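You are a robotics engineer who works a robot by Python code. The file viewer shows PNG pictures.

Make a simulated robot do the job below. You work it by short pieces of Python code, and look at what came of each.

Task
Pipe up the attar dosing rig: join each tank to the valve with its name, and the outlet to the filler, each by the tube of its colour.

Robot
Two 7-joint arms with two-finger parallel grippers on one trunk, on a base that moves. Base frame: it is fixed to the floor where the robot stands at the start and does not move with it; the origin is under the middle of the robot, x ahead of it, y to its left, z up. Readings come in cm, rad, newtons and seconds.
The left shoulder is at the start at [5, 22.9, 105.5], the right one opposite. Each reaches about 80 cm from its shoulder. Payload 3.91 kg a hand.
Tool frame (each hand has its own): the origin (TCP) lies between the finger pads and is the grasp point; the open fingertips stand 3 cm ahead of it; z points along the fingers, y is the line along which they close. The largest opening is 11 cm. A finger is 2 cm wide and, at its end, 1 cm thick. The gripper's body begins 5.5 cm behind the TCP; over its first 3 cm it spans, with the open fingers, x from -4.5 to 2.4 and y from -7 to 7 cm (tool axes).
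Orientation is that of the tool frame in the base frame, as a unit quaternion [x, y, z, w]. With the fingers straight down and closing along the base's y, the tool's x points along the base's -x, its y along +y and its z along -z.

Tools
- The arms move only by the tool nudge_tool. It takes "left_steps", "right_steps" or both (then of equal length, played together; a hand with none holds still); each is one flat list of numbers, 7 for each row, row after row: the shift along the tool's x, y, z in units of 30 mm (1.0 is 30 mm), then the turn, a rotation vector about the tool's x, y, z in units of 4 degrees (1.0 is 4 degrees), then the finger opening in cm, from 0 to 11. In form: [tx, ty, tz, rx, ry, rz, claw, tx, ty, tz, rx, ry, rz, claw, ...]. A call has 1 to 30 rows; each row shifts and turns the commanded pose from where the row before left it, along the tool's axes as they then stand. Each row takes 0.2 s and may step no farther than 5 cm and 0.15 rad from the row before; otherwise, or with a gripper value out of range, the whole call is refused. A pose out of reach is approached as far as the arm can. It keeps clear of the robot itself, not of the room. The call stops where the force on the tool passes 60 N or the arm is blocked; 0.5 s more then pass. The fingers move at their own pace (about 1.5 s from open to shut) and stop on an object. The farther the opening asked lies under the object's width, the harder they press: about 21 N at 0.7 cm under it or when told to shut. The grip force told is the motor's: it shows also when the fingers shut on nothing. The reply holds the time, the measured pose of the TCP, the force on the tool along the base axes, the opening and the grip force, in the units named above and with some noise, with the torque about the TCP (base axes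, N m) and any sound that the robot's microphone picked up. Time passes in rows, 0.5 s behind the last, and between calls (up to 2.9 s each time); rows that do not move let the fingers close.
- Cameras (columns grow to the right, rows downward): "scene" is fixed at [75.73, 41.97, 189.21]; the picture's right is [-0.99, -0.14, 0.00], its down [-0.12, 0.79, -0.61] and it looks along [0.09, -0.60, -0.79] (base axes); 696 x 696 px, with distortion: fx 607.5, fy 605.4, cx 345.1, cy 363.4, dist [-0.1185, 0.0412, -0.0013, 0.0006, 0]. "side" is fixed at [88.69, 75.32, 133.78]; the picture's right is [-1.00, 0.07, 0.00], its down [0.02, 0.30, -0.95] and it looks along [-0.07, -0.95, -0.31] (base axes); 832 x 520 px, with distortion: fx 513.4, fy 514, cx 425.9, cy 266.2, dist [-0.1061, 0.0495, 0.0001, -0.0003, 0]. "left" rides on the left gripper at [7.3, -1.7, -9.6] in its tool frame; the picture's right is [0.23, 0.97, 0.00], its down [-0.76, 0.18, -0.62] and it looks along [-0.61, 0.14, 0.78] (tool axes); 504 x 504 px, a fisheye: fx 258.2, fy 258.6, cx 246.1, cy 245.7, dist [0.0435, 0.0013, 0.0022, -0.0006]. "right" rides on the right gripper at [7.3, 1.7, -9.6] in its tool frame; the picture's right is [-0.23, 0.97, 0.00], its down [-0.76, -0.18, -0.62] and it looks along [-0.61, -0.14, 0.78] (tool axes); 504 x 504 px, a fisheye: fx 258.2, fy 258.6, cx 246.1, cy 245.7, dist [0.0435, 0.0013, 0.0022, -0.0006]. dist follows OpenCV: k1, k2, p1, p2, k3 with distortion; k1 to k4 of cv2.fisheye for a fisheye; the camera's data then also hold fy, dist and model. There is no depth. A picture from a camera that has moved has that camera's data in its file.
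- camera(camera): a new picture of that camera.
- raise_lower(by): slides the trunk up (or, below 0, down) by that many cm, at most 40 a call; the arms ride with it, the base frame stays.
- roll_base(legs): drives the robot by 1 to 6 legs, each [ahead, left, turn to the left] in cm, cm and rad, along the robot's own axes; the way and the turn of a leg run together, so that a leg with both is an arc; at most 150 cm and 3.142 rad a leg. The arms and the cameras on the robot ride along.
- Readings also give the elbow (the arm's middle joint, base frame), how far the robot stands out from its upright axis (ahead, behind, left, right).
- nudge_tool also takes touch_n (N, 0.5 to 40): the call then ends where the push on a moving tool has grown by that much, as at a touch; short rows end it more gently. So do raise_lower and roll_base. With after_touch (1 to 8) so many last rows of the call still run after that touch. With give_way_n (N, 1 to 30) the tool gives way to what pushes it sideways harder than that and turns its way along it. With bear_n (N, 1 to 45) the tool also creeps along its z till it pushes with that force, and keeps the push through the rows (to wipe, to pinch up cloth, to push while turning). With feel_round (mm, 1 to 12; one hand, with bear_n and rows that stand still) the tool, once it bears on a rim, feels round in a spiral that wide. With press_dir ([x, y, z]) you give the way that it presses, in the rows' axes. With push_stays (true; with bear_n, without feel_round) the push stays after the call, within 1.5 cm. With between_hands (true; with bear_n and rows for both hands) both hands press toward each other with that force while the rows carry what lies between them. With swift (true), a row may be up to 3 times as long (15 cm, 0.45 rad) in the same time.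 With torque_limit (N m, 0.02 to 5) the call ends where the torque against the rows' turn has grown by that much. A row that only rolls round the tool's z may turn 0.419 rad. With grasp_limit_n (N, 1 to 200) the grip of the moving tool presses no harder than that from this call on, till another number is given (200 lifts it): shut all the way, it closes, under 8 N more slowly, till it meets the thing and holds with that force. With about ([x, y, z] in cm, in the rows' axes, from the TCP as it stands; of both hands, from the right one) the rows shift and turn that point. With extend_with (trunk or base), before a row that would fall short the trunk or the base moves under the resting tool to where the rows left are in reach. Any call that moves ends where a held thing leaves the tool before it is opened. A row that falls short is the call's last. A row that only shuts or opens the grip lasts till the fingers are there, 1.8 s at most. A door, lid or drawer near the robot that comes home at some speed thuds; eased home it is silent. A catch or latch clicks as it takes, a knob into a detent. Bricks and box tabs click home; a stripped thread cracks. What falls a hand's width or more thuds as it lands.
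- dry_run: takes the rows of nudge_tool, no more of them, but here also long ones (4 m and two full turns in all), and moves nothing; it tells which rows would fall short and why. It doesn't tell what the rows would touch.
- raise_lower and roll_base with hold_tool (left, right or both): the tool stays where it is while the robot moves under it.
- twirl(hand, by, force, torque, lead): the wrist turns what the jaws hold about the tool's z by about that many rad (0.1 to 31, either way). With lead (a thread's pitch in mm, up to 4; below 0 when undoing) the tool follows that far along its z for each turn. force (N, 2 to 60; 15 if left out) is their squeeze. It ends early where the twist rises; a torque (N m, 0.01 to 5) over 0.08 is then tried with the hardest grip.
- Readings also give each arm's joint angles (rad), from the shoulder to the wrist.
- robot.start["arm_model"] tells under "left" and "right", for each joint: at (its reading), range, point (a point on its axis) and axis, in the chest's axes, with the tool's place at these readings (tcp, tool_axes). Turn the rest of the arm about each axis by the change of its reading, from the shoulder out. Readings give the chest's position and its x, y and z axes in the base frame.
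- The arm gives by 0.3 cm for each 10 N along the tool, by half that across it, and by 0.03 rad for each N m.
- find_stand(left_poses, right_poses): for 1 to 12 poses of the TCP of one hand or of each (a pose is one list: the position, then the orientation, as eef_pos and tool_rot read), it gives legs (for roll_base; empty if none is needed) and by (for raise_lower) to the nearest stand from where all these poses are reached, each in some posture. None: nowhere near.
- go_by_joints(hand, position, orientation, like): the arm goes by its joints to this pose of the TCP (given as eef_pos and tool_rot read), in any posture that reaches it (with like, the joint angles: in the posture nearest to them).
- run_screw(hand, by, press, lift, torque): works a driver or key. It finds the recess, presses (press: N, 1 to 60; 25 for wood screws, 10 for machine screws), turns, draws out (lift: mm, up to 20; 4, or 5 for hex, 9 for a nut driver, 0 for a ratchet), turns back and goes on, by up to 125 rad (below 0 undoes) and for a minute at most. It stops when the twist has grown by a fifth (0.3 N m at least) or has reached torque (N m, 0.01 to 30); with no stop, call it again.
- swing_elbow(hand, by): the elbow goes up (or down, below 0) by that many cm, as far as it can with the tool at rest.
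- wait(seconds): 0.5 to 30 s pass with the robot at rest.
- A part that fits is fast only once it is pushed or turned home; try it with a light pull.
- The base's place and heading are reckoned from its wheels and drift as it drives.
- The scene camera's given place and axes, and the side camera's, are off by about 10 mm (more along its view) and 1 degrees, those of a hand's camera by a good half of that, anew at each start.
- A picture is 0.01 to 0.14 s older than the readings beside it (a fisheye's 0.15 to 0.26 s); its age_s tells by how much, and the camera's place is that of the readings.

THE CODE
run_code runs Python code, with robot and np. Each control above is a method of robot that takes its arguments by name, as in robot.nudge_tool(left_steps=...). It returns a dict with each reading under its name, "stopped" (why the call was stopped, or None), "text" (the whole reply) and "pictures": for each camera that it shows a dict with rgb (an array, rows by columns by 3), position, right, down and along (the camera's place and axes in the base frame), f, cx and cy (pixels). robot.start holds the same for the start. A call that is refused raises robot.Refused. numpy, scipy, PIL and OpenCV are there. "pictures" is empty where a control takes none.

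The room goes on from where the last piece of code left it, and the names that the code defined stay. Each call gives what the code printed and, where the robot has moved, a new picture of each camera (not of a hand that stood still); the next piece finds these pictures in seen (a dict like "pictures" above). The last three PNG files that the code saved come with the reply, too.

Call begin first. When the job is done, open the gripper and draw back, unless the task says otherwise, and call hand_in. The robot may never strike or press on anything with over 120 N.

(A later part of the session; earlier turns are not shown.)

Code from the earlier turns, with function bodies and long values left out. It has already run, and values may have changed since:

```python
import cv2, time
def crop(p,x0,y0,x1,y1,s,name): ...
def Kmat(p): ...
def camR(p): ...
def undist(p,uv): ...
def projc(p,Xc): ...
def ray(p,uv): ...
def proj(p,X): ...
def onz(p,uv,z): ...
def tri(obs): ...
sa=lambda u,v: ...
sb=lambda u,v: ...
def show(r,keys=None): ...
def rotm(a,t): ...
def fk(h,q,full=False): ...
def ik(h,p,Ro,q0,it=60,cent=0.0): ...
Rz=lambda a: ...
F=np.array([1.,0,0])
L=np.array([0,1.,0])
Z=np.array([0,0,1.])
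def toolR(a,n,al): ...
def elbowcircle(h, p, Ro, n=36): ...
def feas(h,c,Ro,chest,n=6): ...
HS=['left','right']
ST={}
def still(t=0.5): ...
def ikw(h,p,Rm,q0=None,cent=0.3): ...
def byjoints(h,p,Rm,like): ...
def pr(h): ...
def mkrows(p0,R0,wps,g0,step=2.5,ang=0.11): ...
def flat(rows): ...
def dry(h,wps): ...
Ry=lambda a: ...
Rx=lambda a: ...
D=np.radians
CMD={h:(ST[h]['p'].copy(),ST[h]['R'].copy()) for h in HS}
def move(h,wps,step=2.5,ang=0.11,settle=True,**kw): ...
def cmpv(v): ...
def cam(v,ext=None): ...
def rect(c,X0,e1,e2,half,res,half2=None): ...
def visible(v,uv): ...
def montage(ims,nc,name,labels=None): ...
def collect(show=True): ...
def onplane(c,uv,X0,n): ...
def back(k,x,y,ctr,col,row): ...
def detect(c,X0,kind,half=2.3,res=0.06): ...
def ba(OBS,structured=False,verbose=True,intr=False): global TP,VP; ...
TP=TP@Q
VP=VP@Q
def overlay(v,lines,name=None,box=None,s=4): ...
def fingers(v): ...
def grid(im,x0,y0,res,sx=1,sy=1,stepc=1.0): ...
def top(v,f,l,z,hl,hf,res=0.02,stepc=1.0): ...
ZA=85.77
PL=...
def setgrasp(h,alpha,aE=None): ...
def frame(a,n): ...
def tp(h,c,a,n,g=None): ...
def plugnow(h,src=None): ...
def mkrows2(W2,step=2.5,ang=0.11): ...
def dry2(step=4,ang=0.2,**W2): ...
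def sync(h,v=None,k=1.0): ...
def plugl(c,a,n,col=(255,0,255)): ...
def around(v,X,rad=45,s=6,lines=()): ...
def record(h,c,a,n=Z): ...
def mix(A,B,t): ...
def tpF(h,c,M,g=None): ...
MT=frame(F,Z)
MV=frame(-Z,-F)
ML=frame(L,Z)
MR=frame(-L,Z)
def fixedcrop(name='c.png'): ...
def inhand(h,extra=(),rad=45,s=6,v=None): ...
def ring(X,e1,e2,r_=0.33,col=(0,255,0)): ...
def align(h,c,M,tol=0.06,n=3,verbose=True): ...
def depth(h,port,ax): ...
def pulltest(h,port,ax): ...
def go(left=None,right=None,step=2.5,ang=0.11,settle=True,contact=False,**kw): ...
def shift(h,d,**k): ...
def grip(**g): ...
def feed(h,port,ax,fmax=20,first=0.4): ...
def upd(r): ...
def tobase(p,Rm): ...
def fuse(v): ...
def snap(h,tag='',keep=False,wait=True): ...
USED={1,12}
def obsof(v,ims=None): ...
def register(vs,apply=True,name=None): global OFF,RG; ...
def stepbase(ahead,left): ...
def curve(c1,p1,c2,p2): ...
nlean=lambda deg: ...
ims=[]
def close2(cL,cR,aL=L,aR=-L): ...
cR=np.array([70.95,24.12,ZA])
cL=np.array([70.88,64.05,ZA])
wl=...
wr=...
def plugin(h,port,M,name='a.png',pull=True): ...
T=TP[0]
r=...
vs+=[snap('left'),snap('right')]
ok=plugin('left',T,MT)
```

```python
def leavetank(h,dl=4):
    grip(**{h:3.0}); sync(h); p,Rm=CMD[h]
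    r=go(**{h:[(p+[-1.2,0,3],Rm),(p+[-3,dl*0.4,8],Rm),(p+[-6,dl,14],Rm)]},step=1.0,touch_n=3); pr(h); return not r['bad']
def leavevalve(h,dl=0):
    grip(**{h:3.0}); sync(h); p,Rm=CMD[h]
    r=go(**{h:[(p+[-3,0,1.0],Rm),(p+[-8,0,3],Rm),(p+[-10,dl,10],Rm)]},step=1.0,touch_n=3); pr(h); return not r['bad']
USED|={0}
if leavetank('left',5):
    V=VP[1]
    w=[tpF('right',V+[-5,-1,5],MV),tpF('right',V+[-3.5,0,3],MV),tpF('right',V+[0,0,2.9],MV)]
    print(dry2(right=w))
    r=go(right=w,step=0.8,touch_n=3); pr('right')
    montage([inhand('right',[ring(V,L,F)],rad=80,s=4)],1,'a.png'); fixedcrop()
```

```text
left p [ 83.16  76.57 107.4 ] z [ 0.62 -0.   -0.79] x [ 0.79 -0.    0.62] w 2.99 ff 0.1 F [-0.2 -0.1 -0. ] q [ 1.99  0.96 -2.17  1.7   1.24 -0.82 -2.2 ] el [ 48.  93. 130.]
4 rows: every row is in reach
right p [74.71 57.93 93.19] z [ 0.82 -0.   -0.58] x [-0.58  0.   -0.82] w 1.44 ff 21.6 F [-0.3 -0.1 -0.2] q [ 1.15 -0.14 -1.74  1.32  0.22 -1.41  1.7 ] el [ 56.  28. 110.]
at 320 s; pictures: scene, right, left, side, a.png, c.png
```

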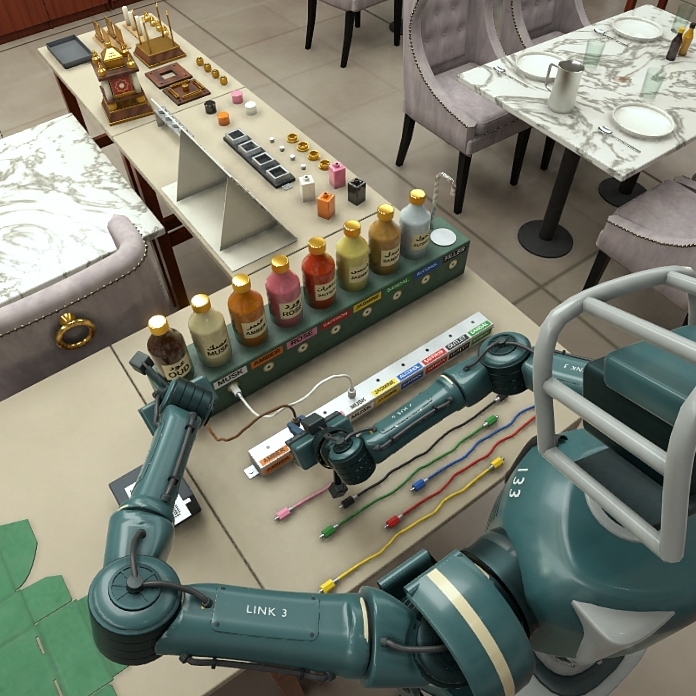

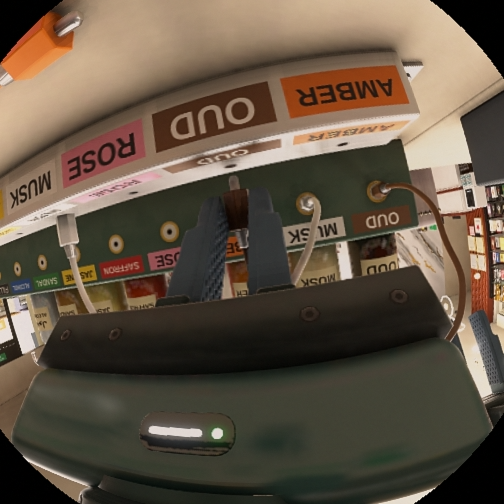

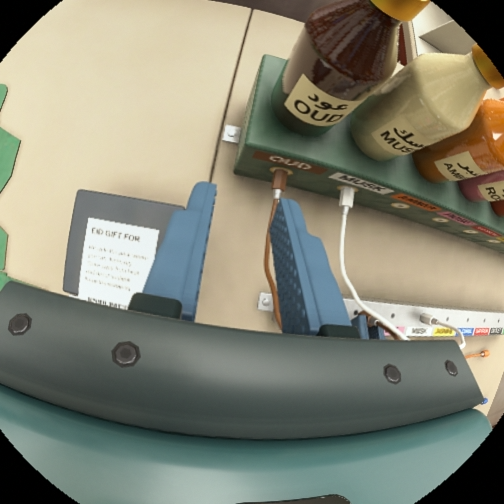

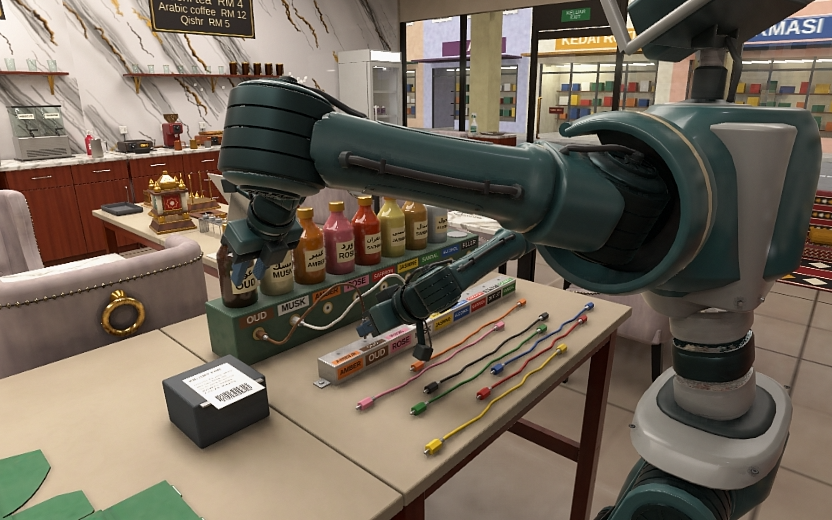

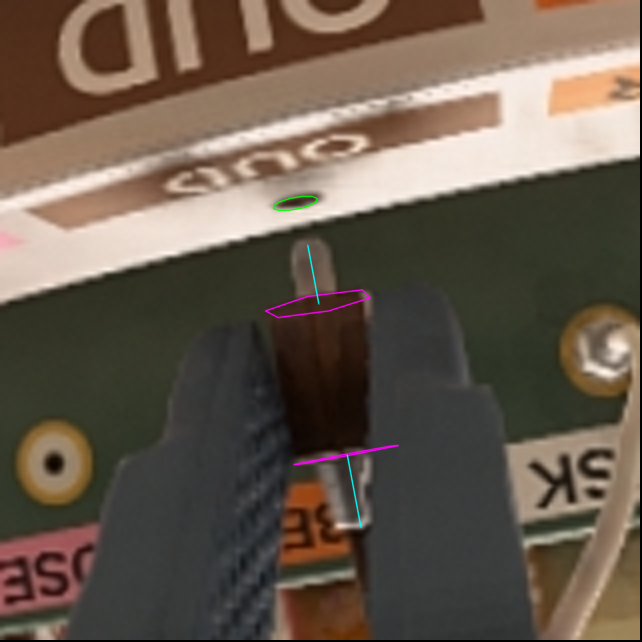

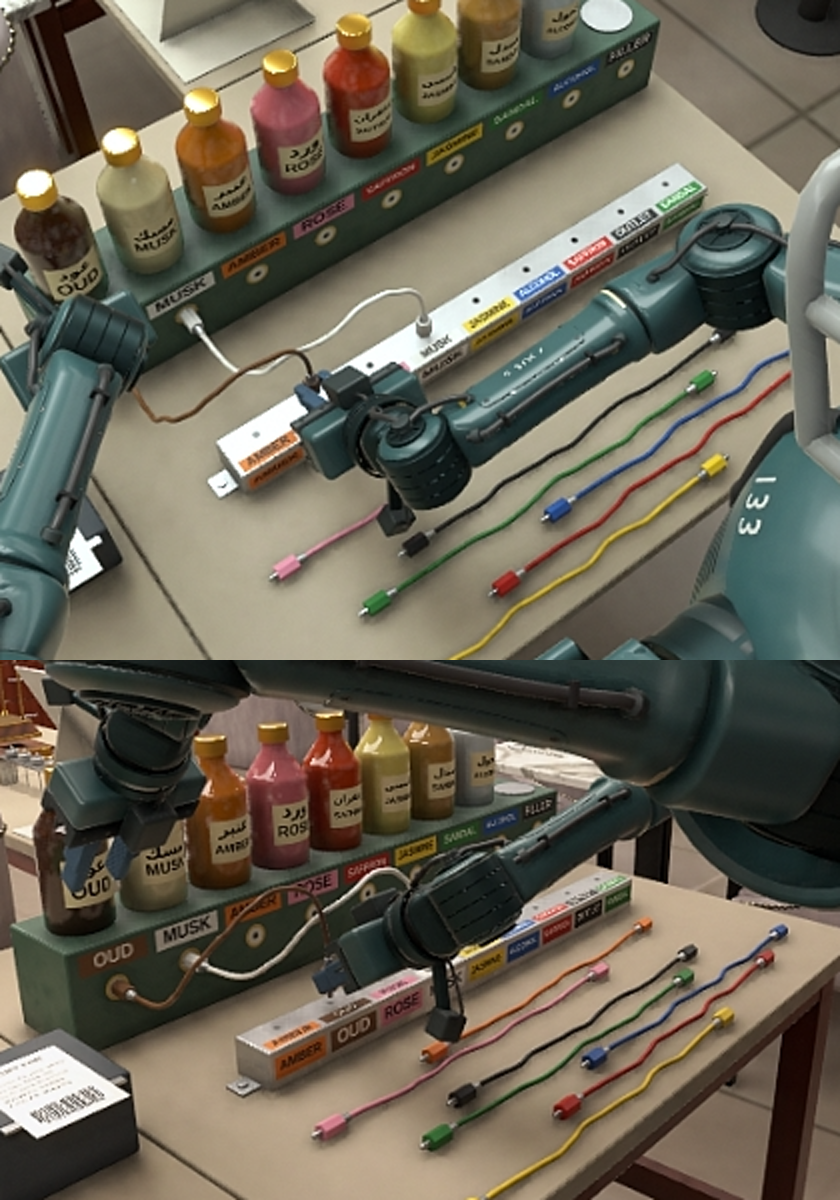

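```python
ok=plugin('right',V,MV); print(ok)
if ok:
    USED|={10}; leavevalve('right',-8); fixedcrop()
```

```text
align right [ 0.018 -0.043  0.04 ] [-0.005  0.003  0.   ]
TEXT ['heard: snap']
right home snap True lat [ 0.08 -0.05  0.  ] F [-1.7 -0.9 14.1]  depth/axial/side: -0.10/0/2 0.03/1/3 0.10/3/2 0.20/4/2 0.22/5/3 0.35/7/3 0.45/9/1 0.55/11/1 0.78/9/2 0.91/9/1 0.91/10/2 0.90/14/2
right pull holds 0.90/9.6 0.86/1.5 0.87/1.9 0.88/-1.8 0.88/-1.5 0.90/-3.2
True
right p [ 64.77  49.94 101.67] z [ 0.82 -0.   -0.58] x [-0.58 -0.   -0.82] w 2.98 ff 0.1 F [-0.   0.1  0.1] q [ 1.23  0.11 -1.68  2.01  0.27 -1.85  1.75] el [ 57.  21. 113.]
at 356 s; pictures: scene, right, side, a.png, c.png
```

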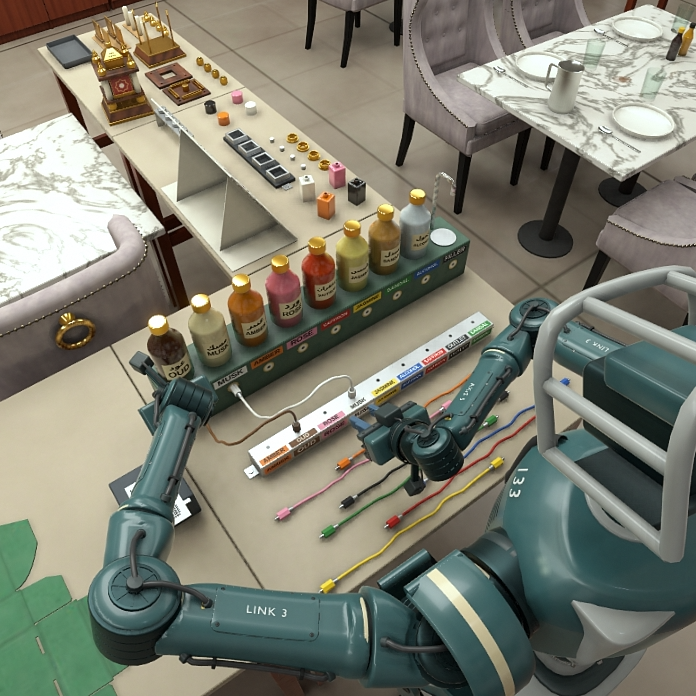

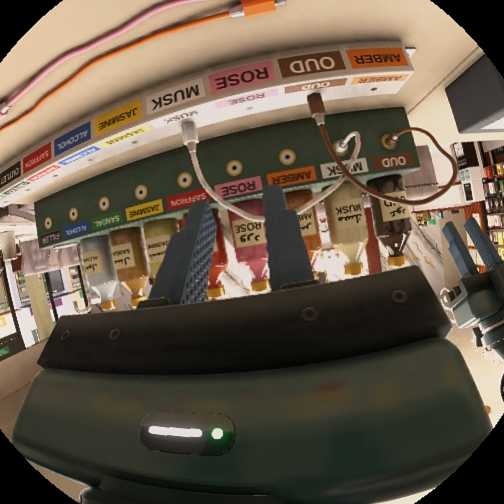

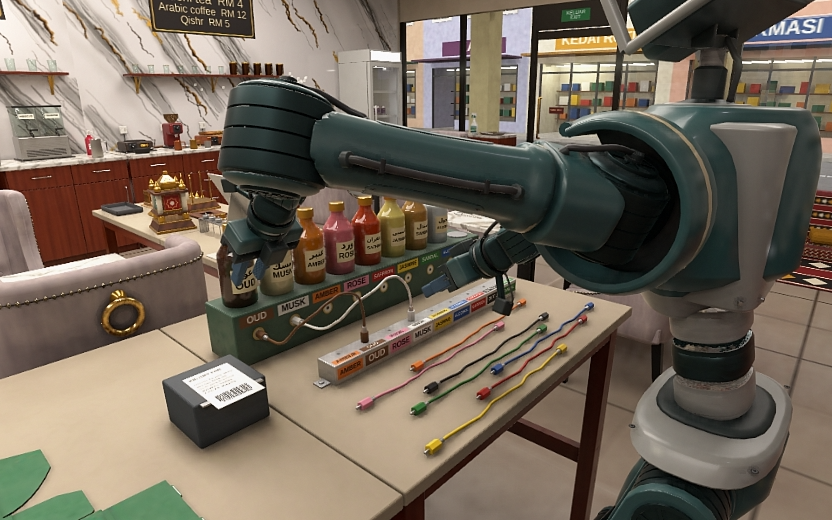

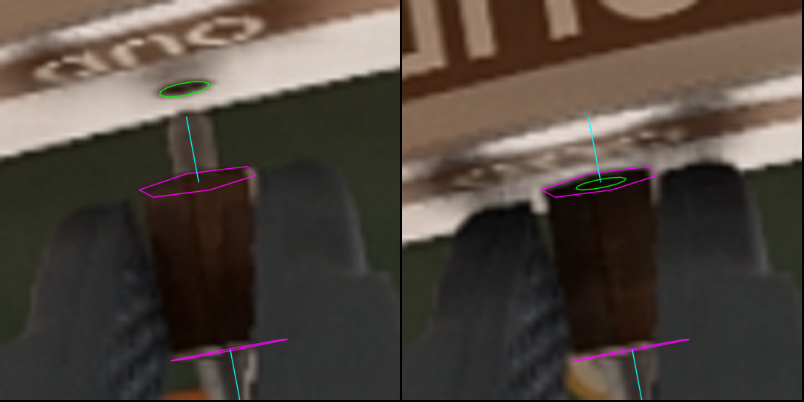

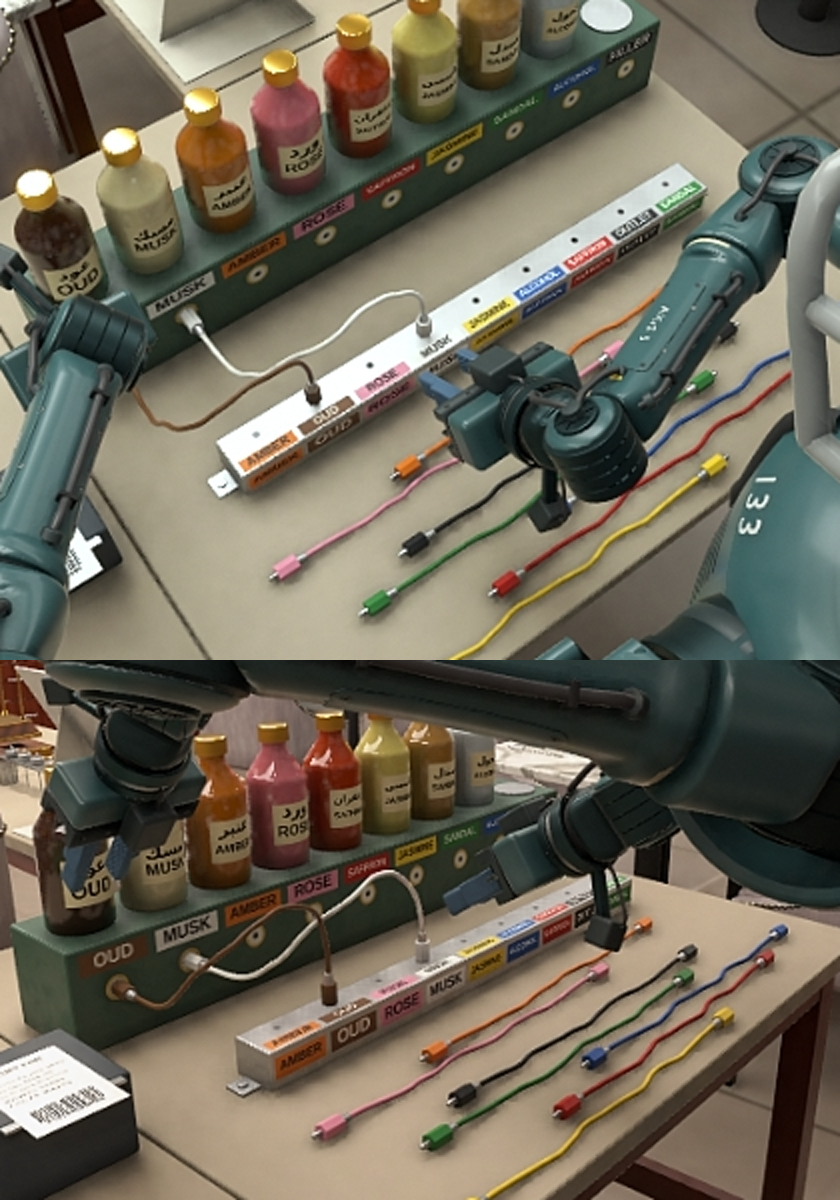

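```python
setgrasp('left',55); setgrasp('right',52)
cL=np.r_[67.5,48.4,ZA]; cR=np.r_[PL['orange'][1],ZA]
wr=[tpF('right',[66,32,103],mix(MV,MR,0.3),2.4),tpF('right',[66,20,100],mix(MV,MR,0.7)),tp('right',cR+[-1,0,7],-L,Z),tp('right',cR+[0,0,2],-L,Z)]
wl=[tpF('left',[72,72,106],mix(MT,ML,0.3),2.1),tpF('left',[64,66,102],mix(MT,ML,0.7)),tp('left',[64,58,95],L,Z),None]
print(dry2(left=wl,right=wr))
print(dry2(left=wl+[None,tp('left',cL+[0,0,3],L,Z),tp('left',cL,L,Z)],right=wr+[tp('right',cR+[0,-5.6,0.3],-L,Z),None,None]))
r=go(left=wl,right=wr,step=2.2,ang=0.11)
vs=[snap('left'),snap('right')]; register(vs,apply=False)
v,d,rv=sync('right',vs[1]); print(d,rv); pr('left'); pr('right')
montage([top(vs[0],62,58,ZA,13,10,0.035,2),top(v,cR[0],cR[1],ZA,3,3,0.0125)],2,'a.png')
```

```text
16 rows: every row is in reach
22 rows: every row is in reach
register n [1, 1] shift [0.039 0.035 0.   ] yaw 0.0023 rms 0.0 max 0.0
[-0.104 -0.097 -0.171] [-0.001 -0.004  0.002]
left p [64.01 56.42 97.45] z [-0.    0.58 -0.82] x [-0.    0.82  0.58] w 2.06 ff 0.0 F [-0.  -0.   0.5] q [ 1.66  0.2  -2.02  1.69  1.56 -1.74 -0.08] el [ 60.  72. 126.]
right p [68.67 15.47 90.1 ] z [ 0.   -0.62 -0.79] x [-0.   -0.79  0.62] w 2.38 ff 0.2 F [-0.3  0.1 -0.2] q [ 1.4   0.64 -1.95  1.62  1.07 -1.69 -0.48] el [ 53.   6. 119.]
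at 363 s; pictures: scene, right, left, side, a.png
```

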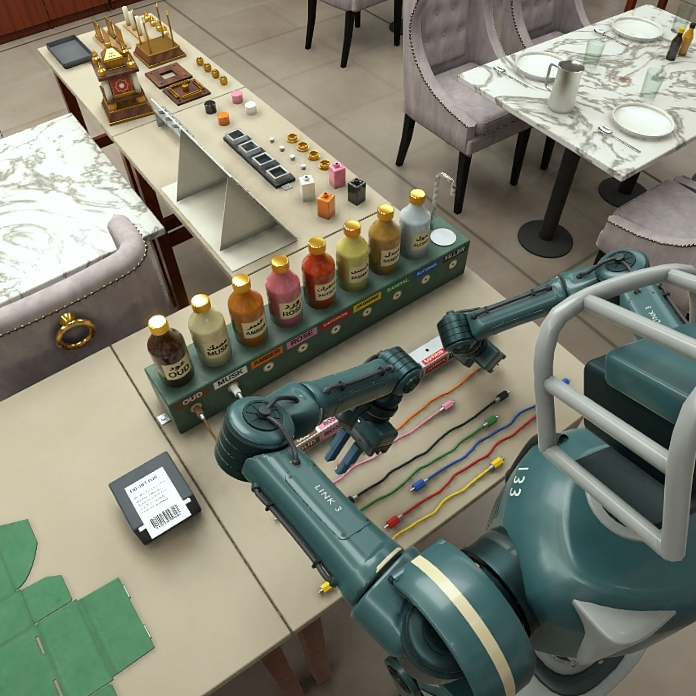

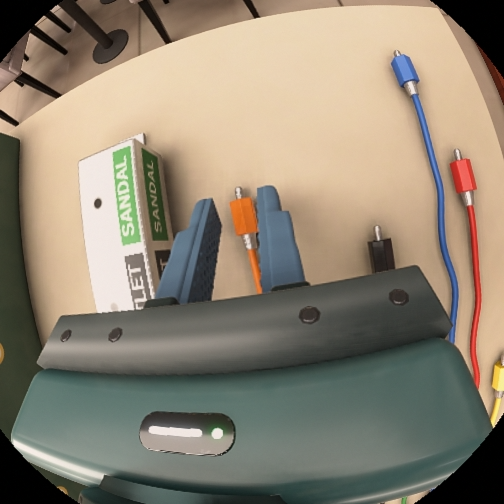

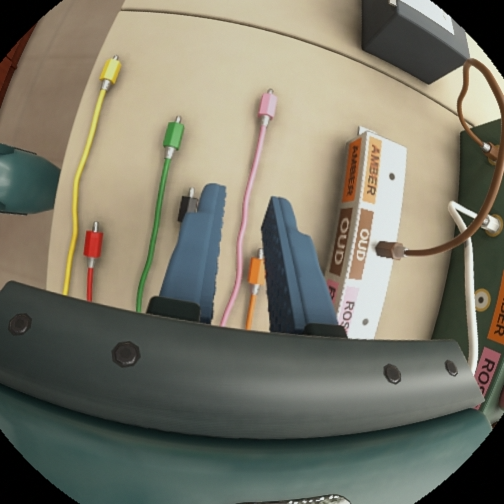

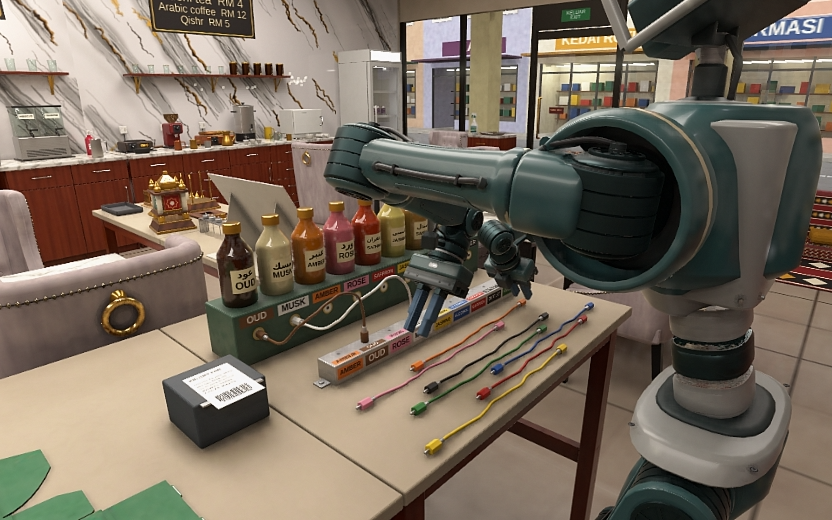

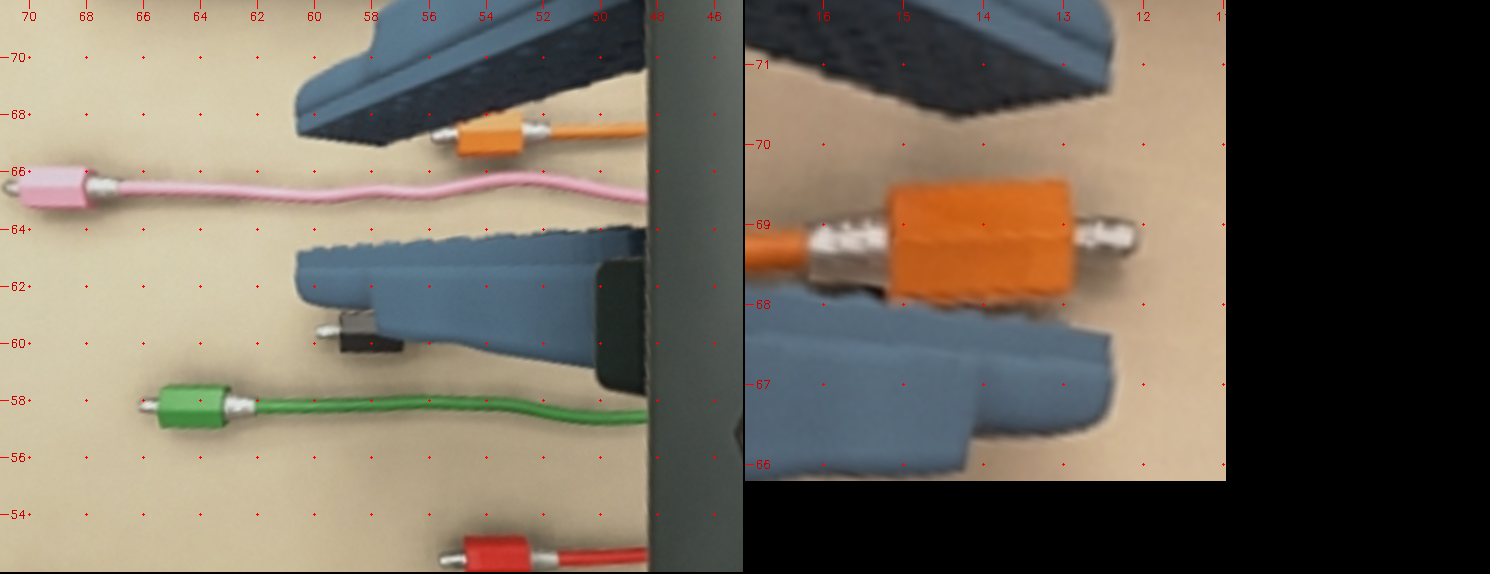

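```python
def close1(h,c,a):
    go(**{h:[tp(h,c+Z*0.7,a,Z)]},step=0.5,touch_n=4); sync(h)
    r=go(**{h:[tp(h,c,a,Z)]},step=0.15,contact=True); print('F',ST[h]['f']); assert np.abs(ST[h]['f']).max()<5
    grip(**{h:0}); v=record(h,c,a); sync(h,v); print('w',ST[h]['w'],'F',ST[h]['f']); assert 1.3<ST[h]['w']<1.6
cR=np.array([68.82,14.02,ZA]); aR=Rz(D(2))@(-L)
close1('right',cR,aR)
cR=cR+[1,-5.6,0.3]
go(right=[tp('right',cR+[-1,5.6,0],aR,Z),tp('right',cR,-L,Z)],step=0.5)
go(left=[tp('left',cL+[-0.5,0,6],L,Z),tp('left',cL+[0,0,2.5],L,Z)],step=1.5)
v,d,rv=sync('left'); print(d,rv); pr('left'); pr('right')
montage([top(v,cL[0],cL[1],ZA,4,4,0.0125),inhand('right')],2,'a.png')
```

```text
F [-0.358  0.462  0.13 ]
right grasp [-0.214  0.     2.798] [0.789 0.    0.615]
w 1.48 F [ 0.297 -0.002  0.57 ]
[ 0.106  0.064 -0.031] [ 0.002 -0.002  0.003]
left p [67.63 46.83 90.71] z [-0.    0.58 -0.82] x [-0.    0.82  0.58] w 2.06 ff 0.1 F [-0.1 -0.1 -0. ] q [ 1.46 -0.16 -2.05  1.13  1.52 -1.7  -0.23] el [ 59.  62. 119.]
right p [69.87  9.98 88.51] z [ 0.   -0.61 -0.79] x [ 0.   -0.79  0.61] w 1.48 ff 21.4 F [ 0.3  0.1 -0.2] q [ 1.39  0.73 -1.96  1.54  1.02 -1.59 -0.61] el [ 51.   4. 118.]
at 376 s; pictures: scene, right, left, side, a.png
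```

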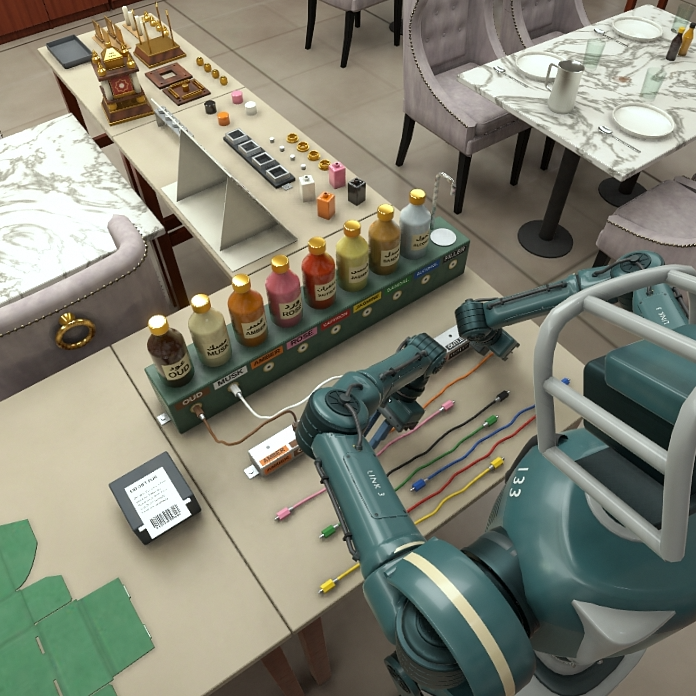

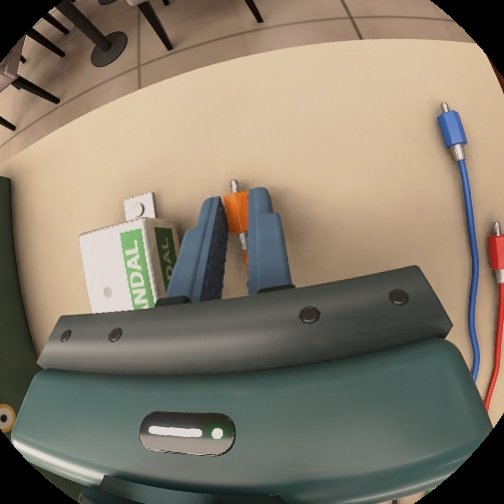

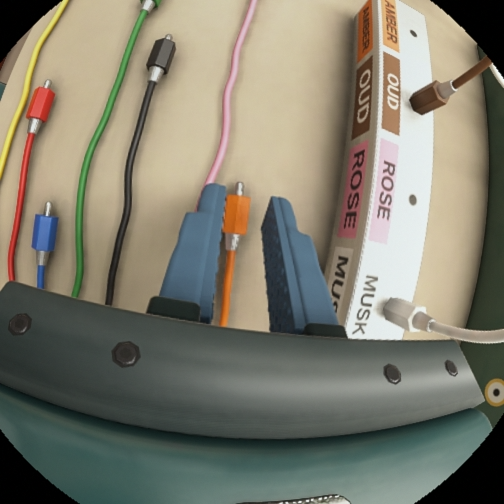

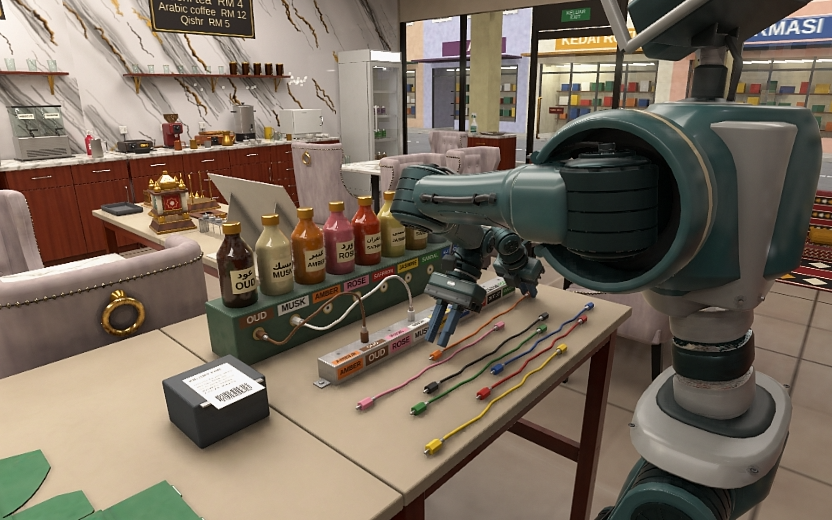

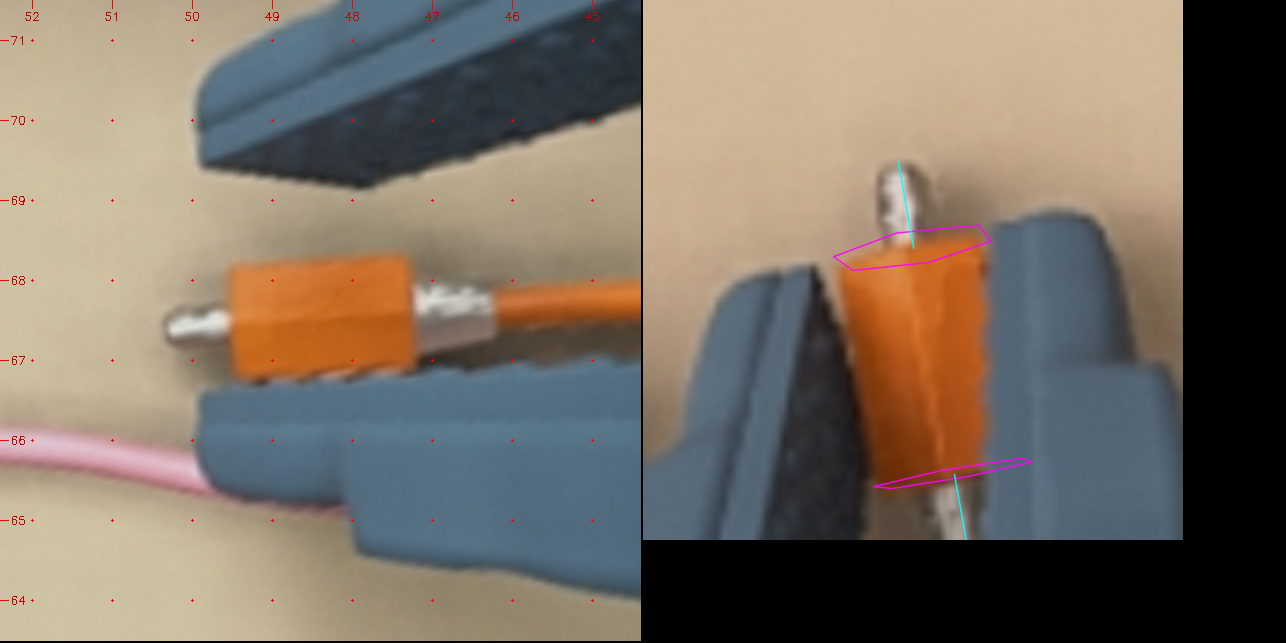

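```python
cL=np.array([67.58,48.38,ZA]); aL=Rz(D(4.4))@L
close1('left',cL,aL)
wl=[tpF('left',cL+[0,-0.3,2.5],ML),tpF('left',cL+[-1.5,-0.4,5],ML),tpF('left',cL+[-2,-1.5,11],mix(ML,MV,0.3)),tpF('left',cL+[-2,-1,16],mix(ML,MV,0.6)),tpF('left',[67,54,103],mix(ML,MV,0.8)),tpF('left',[69,60,103],MV)]
wr=[tpF('right',cR+[0,0.3,2.2],MR),tpF('right',cR+[-1.5,0.4,4.7],MR),tpF('right',cR+[-2,1.5,11],mix(MR,MT,0.3)),tpF('right',cR+[0,7,17],mix(MR,MT,0.6)),tpF('right',[72,26,104],mix(MR,MT,0.8)),tpF('right',[75,36,105],MT)]
print(dry2(left=wl,right=wr))
r=go(left=wl,right=wr,step=1.5,ang=0.09); pr('left'); pr('right')
montage([inhand('left'),inhand('right')],2,'a.png')
```

```text
F [-0.189  0.432 -0.29 ]
left grasp [-0.129  0.     2.889] [0.818 0.    0.575]
w 1.46 F [-0.41  -0.054 -0.09 ]
16 rows: every row is in reach
left p [ 66.6   60.09 104.62] z [ 0.82 -0.   -0.57] x [-0.57 -0.   -0.82] w 1.5 ff 20.6 F [-0.  -0.1 -0.2] q [ 1.58  0.8  -1.95  2.43  0.34 -1.52  1.84] el [ 53.  89. 123.]
right p [ 73.33  36.18 107.33] z [ 0.61 -0.   -0.79] x [0.79 0.   0.61] w 1.48 ff 21.5 F [-0.5  0.3 -0.3] q [ 1.77  0.56 -1.84  2.    0.98 -1.3  -1.58] el [ 54.   7. 129.]
at 390 s; pictures: scene, right, left, side, a.png
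```

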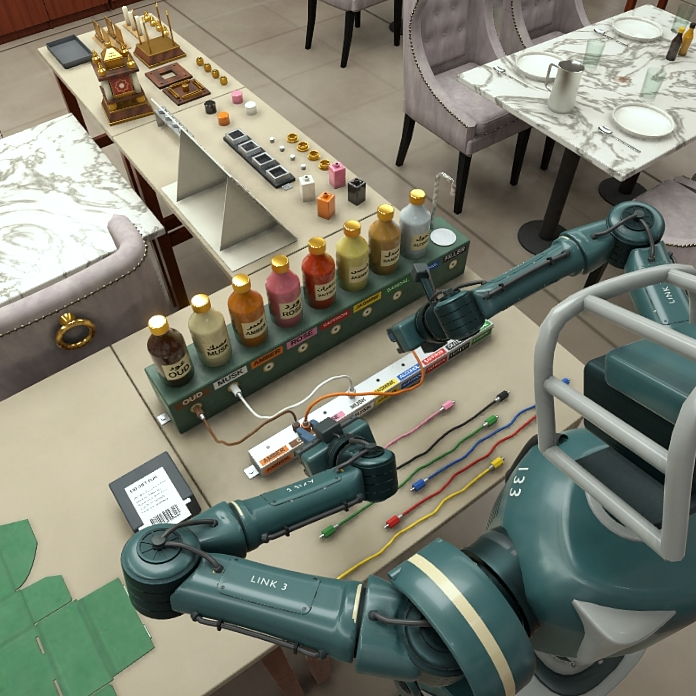

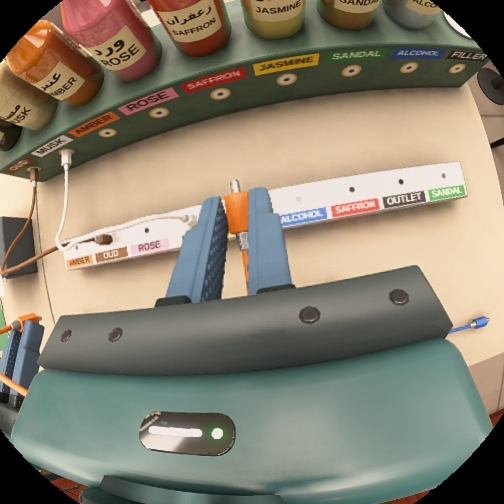

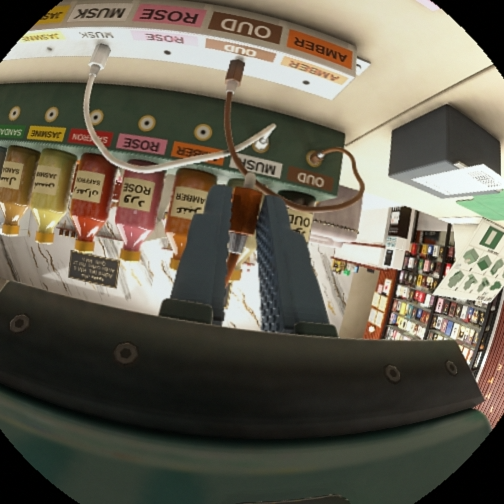

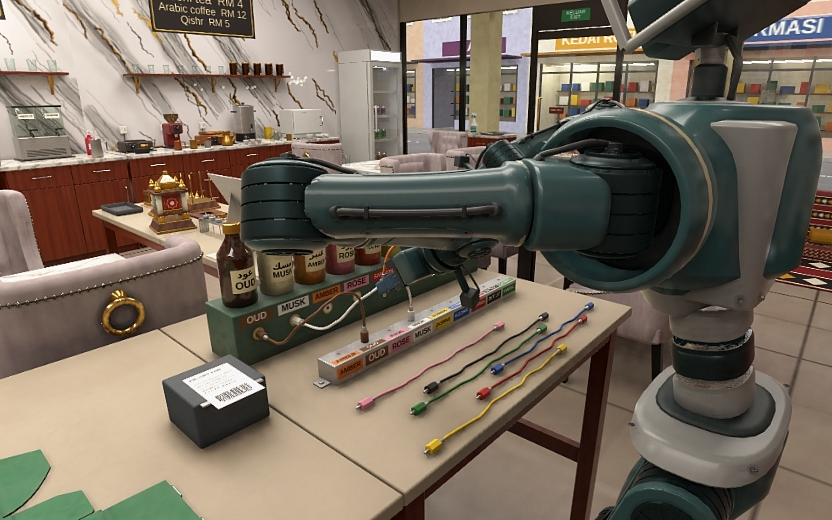

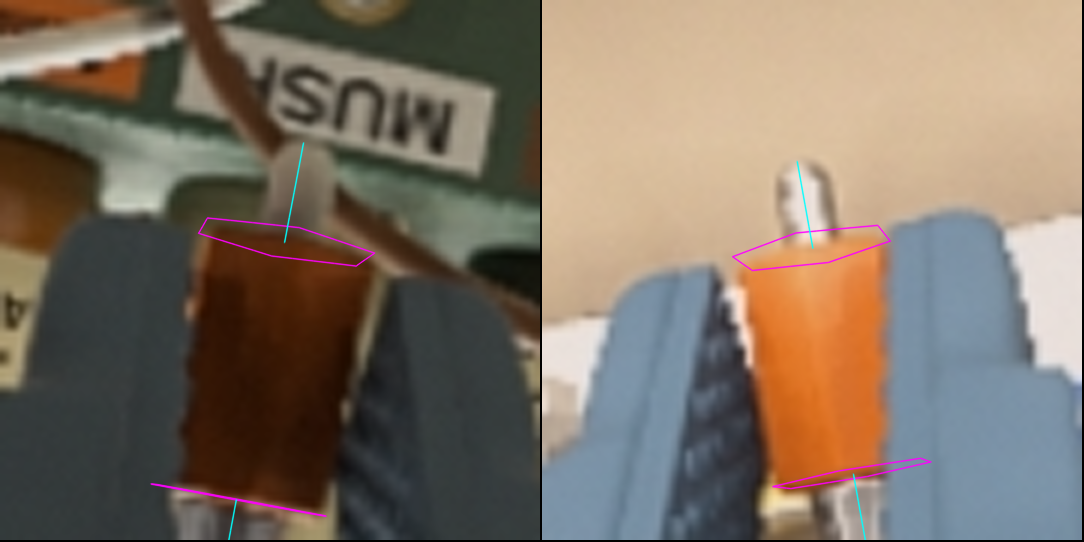

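```python
stepbase(0,6)
vs=[snap('left'),snap('right')]; register(vs)
T=TP[2]
wr=[tpF('right',T+[-10,-5,14],MT),tpF('right',T+[-5.5,0,10],MT),tpF('right',T+[-4.2,0,3],MT),tpF('right',T+[-3.3,0,0],MT)]
wl=[tpF('left',[70,72,104],MV),tpF('left',[72,75,104],MV),tpF('left',[73,74,103],MV),None]
print(dry2(left=wl,right=wr))
r=go(left=wl[:2],right=wr[:2],step=1.5); vs+=[snap('left'),snap('right')]; register(vs,name='a.png')
r=go(left=wl[2:],right=wr[2:],step=0.8,touch_n=3); pr('left'); pr('right'); fixedcrop()
```

```text
base None [ 23.461  51.928 123.67 ] [ 1.    -0.022  0.   ]
register n [2, 4] shift [ 0.019  0.096 -0.01 ] yaw 0.0014 rms 0.05 max 0.11
8 rows: every row is in reach
register n [2, 4, 1, 0] shift [-0.007  0.027 -0.014] yaw -0.0002 rms 0.05 max 0.1
left p [ 70.52  73.99 104.55] z [ 0.82 -0.01 -0.58] x [-0.58 -0.   -0.82] w 1.47 ff 21.2 F [-0.2  0.3 -0.3] q [ 1.6   1.11 -1.96  2.35  0.31 -1.19  1.64] el [ 45. 101. 124.]
right p [87.11 54.9  93.46] z [ 0.61 -0.   -0.79] x [0.79 0.   0.61] w 1.48 ff 20.6 F [0.1 0.1 0.1] q [ 1.39 -0.07 -1.87  0.93  0.92 -0.96 -1.83] el [ 58.  32. 118.]
at 405 s; pictures: scene, right, left, side, a.png, c.png
```

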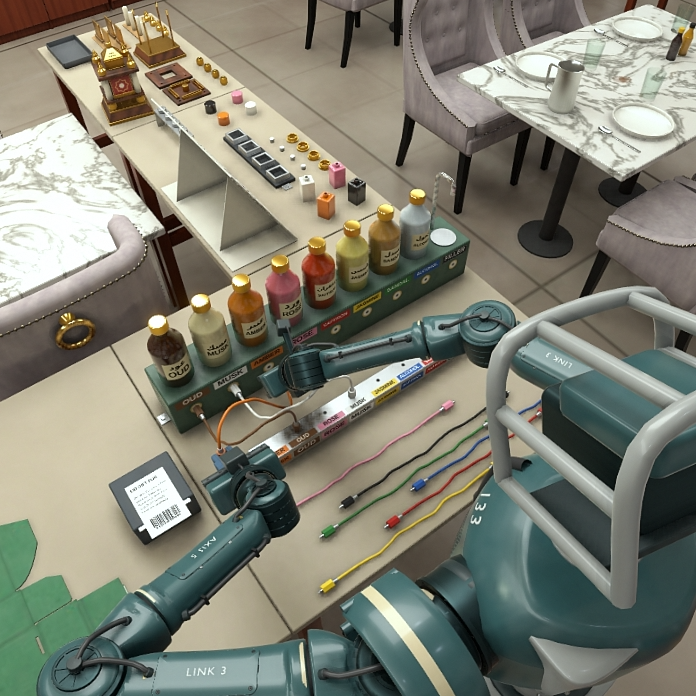

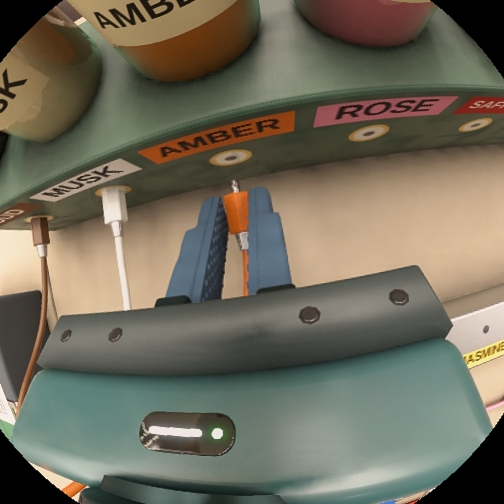

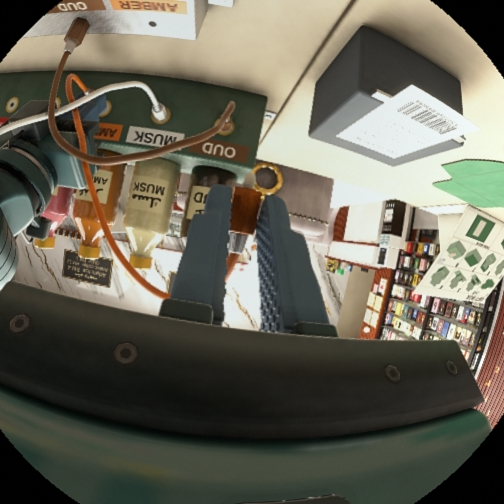

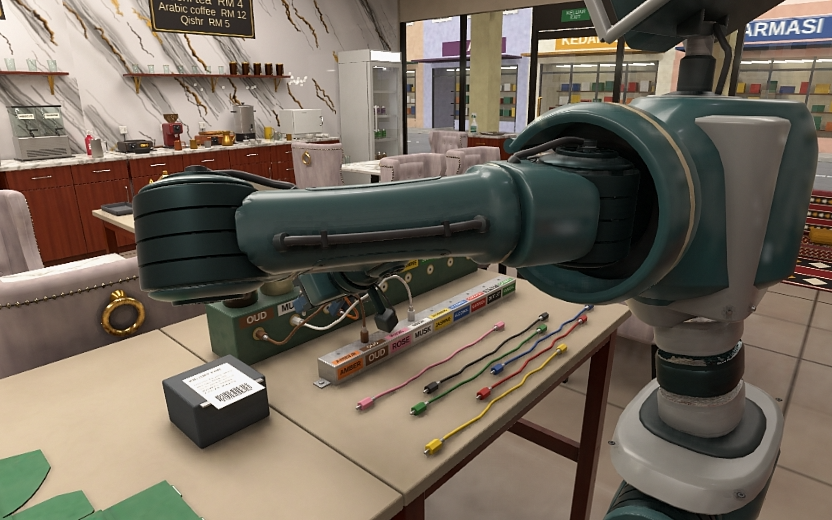

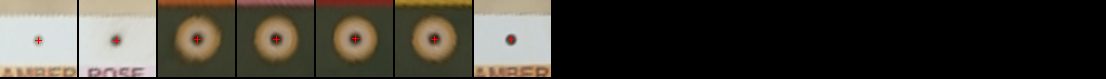

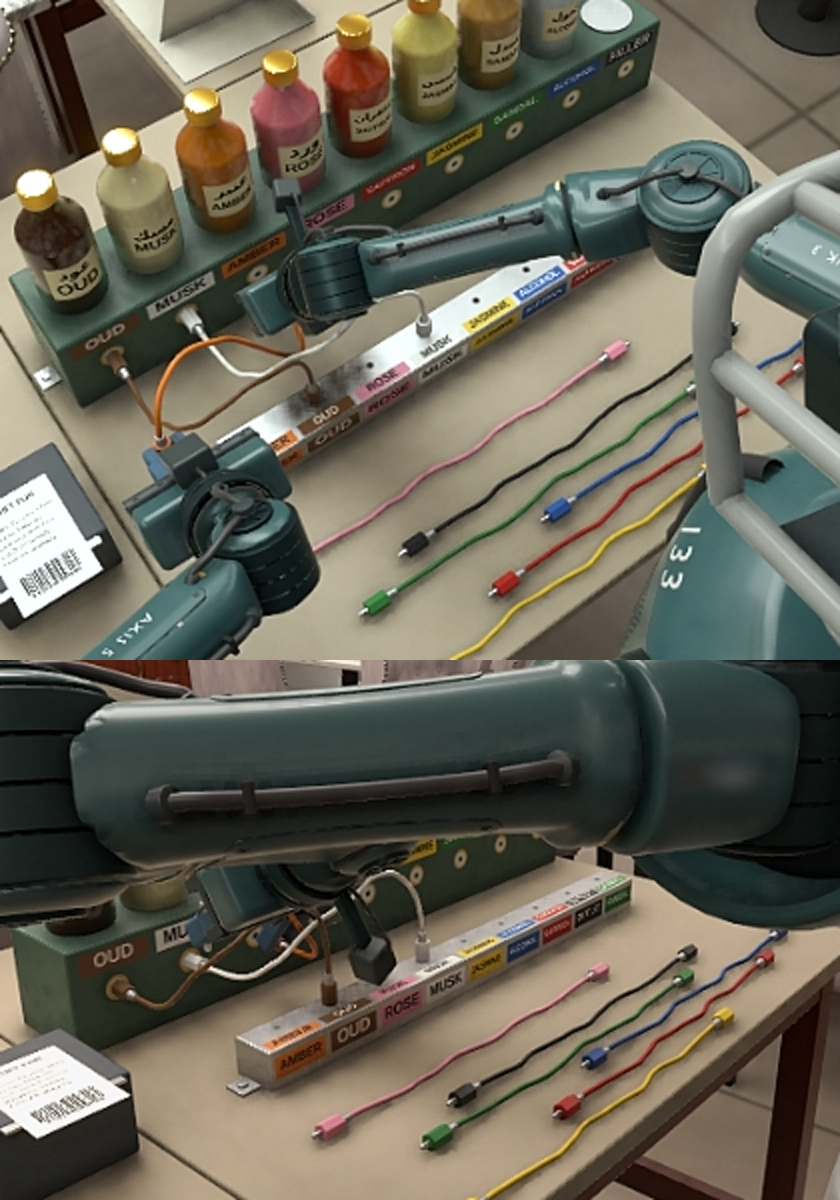

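```python
ok=plugin('right',T,MT); print(ok)
if ok:
    USED|={2}; leavetank('right',-6)
    p,Rm=CMD['right']; go(right=[(p+[-4,-14,3],Rm)]); fixedcrop()
```

```text
align right [-0.039 -0.007 -0.024] [-0.     0.    -0.001]
TEXT ['heard: snap']
right home snap True lat [ 0.   -0.07 -0.03] F [-15.7  -2.8  -1.7]  depth/axial/side: 0.10/1/2 0.19/2/3 0.36/3/2 0.35/3/2 0.37/6/3 0.56/7/2 0.60/9/2 0.73/12/4 0.82/9/3 1.04/10/3 1.04/11/2 1.02/12/2 1.01/16/3
right pull holds 1.03/11.3 1.01/5.1 0.97/1.6 0.96/0.5 0.99/-1.2 0.98/-2.5 0.97/-3.8
True
right p [ 83.24  48.62 107.58] z [ 0.61  0.   -0.79] x [0.79 0.   0.61] w 2.99 ff 0.0 F [-0.1  0.1 -0.2] q [ 1.65  0.27 -1.75  1.48  1.02 -1.22 -1.8 ] el [ 58.  22. 127.]
at 445 s; pictures: scene, right, side, a.png, c.png
```

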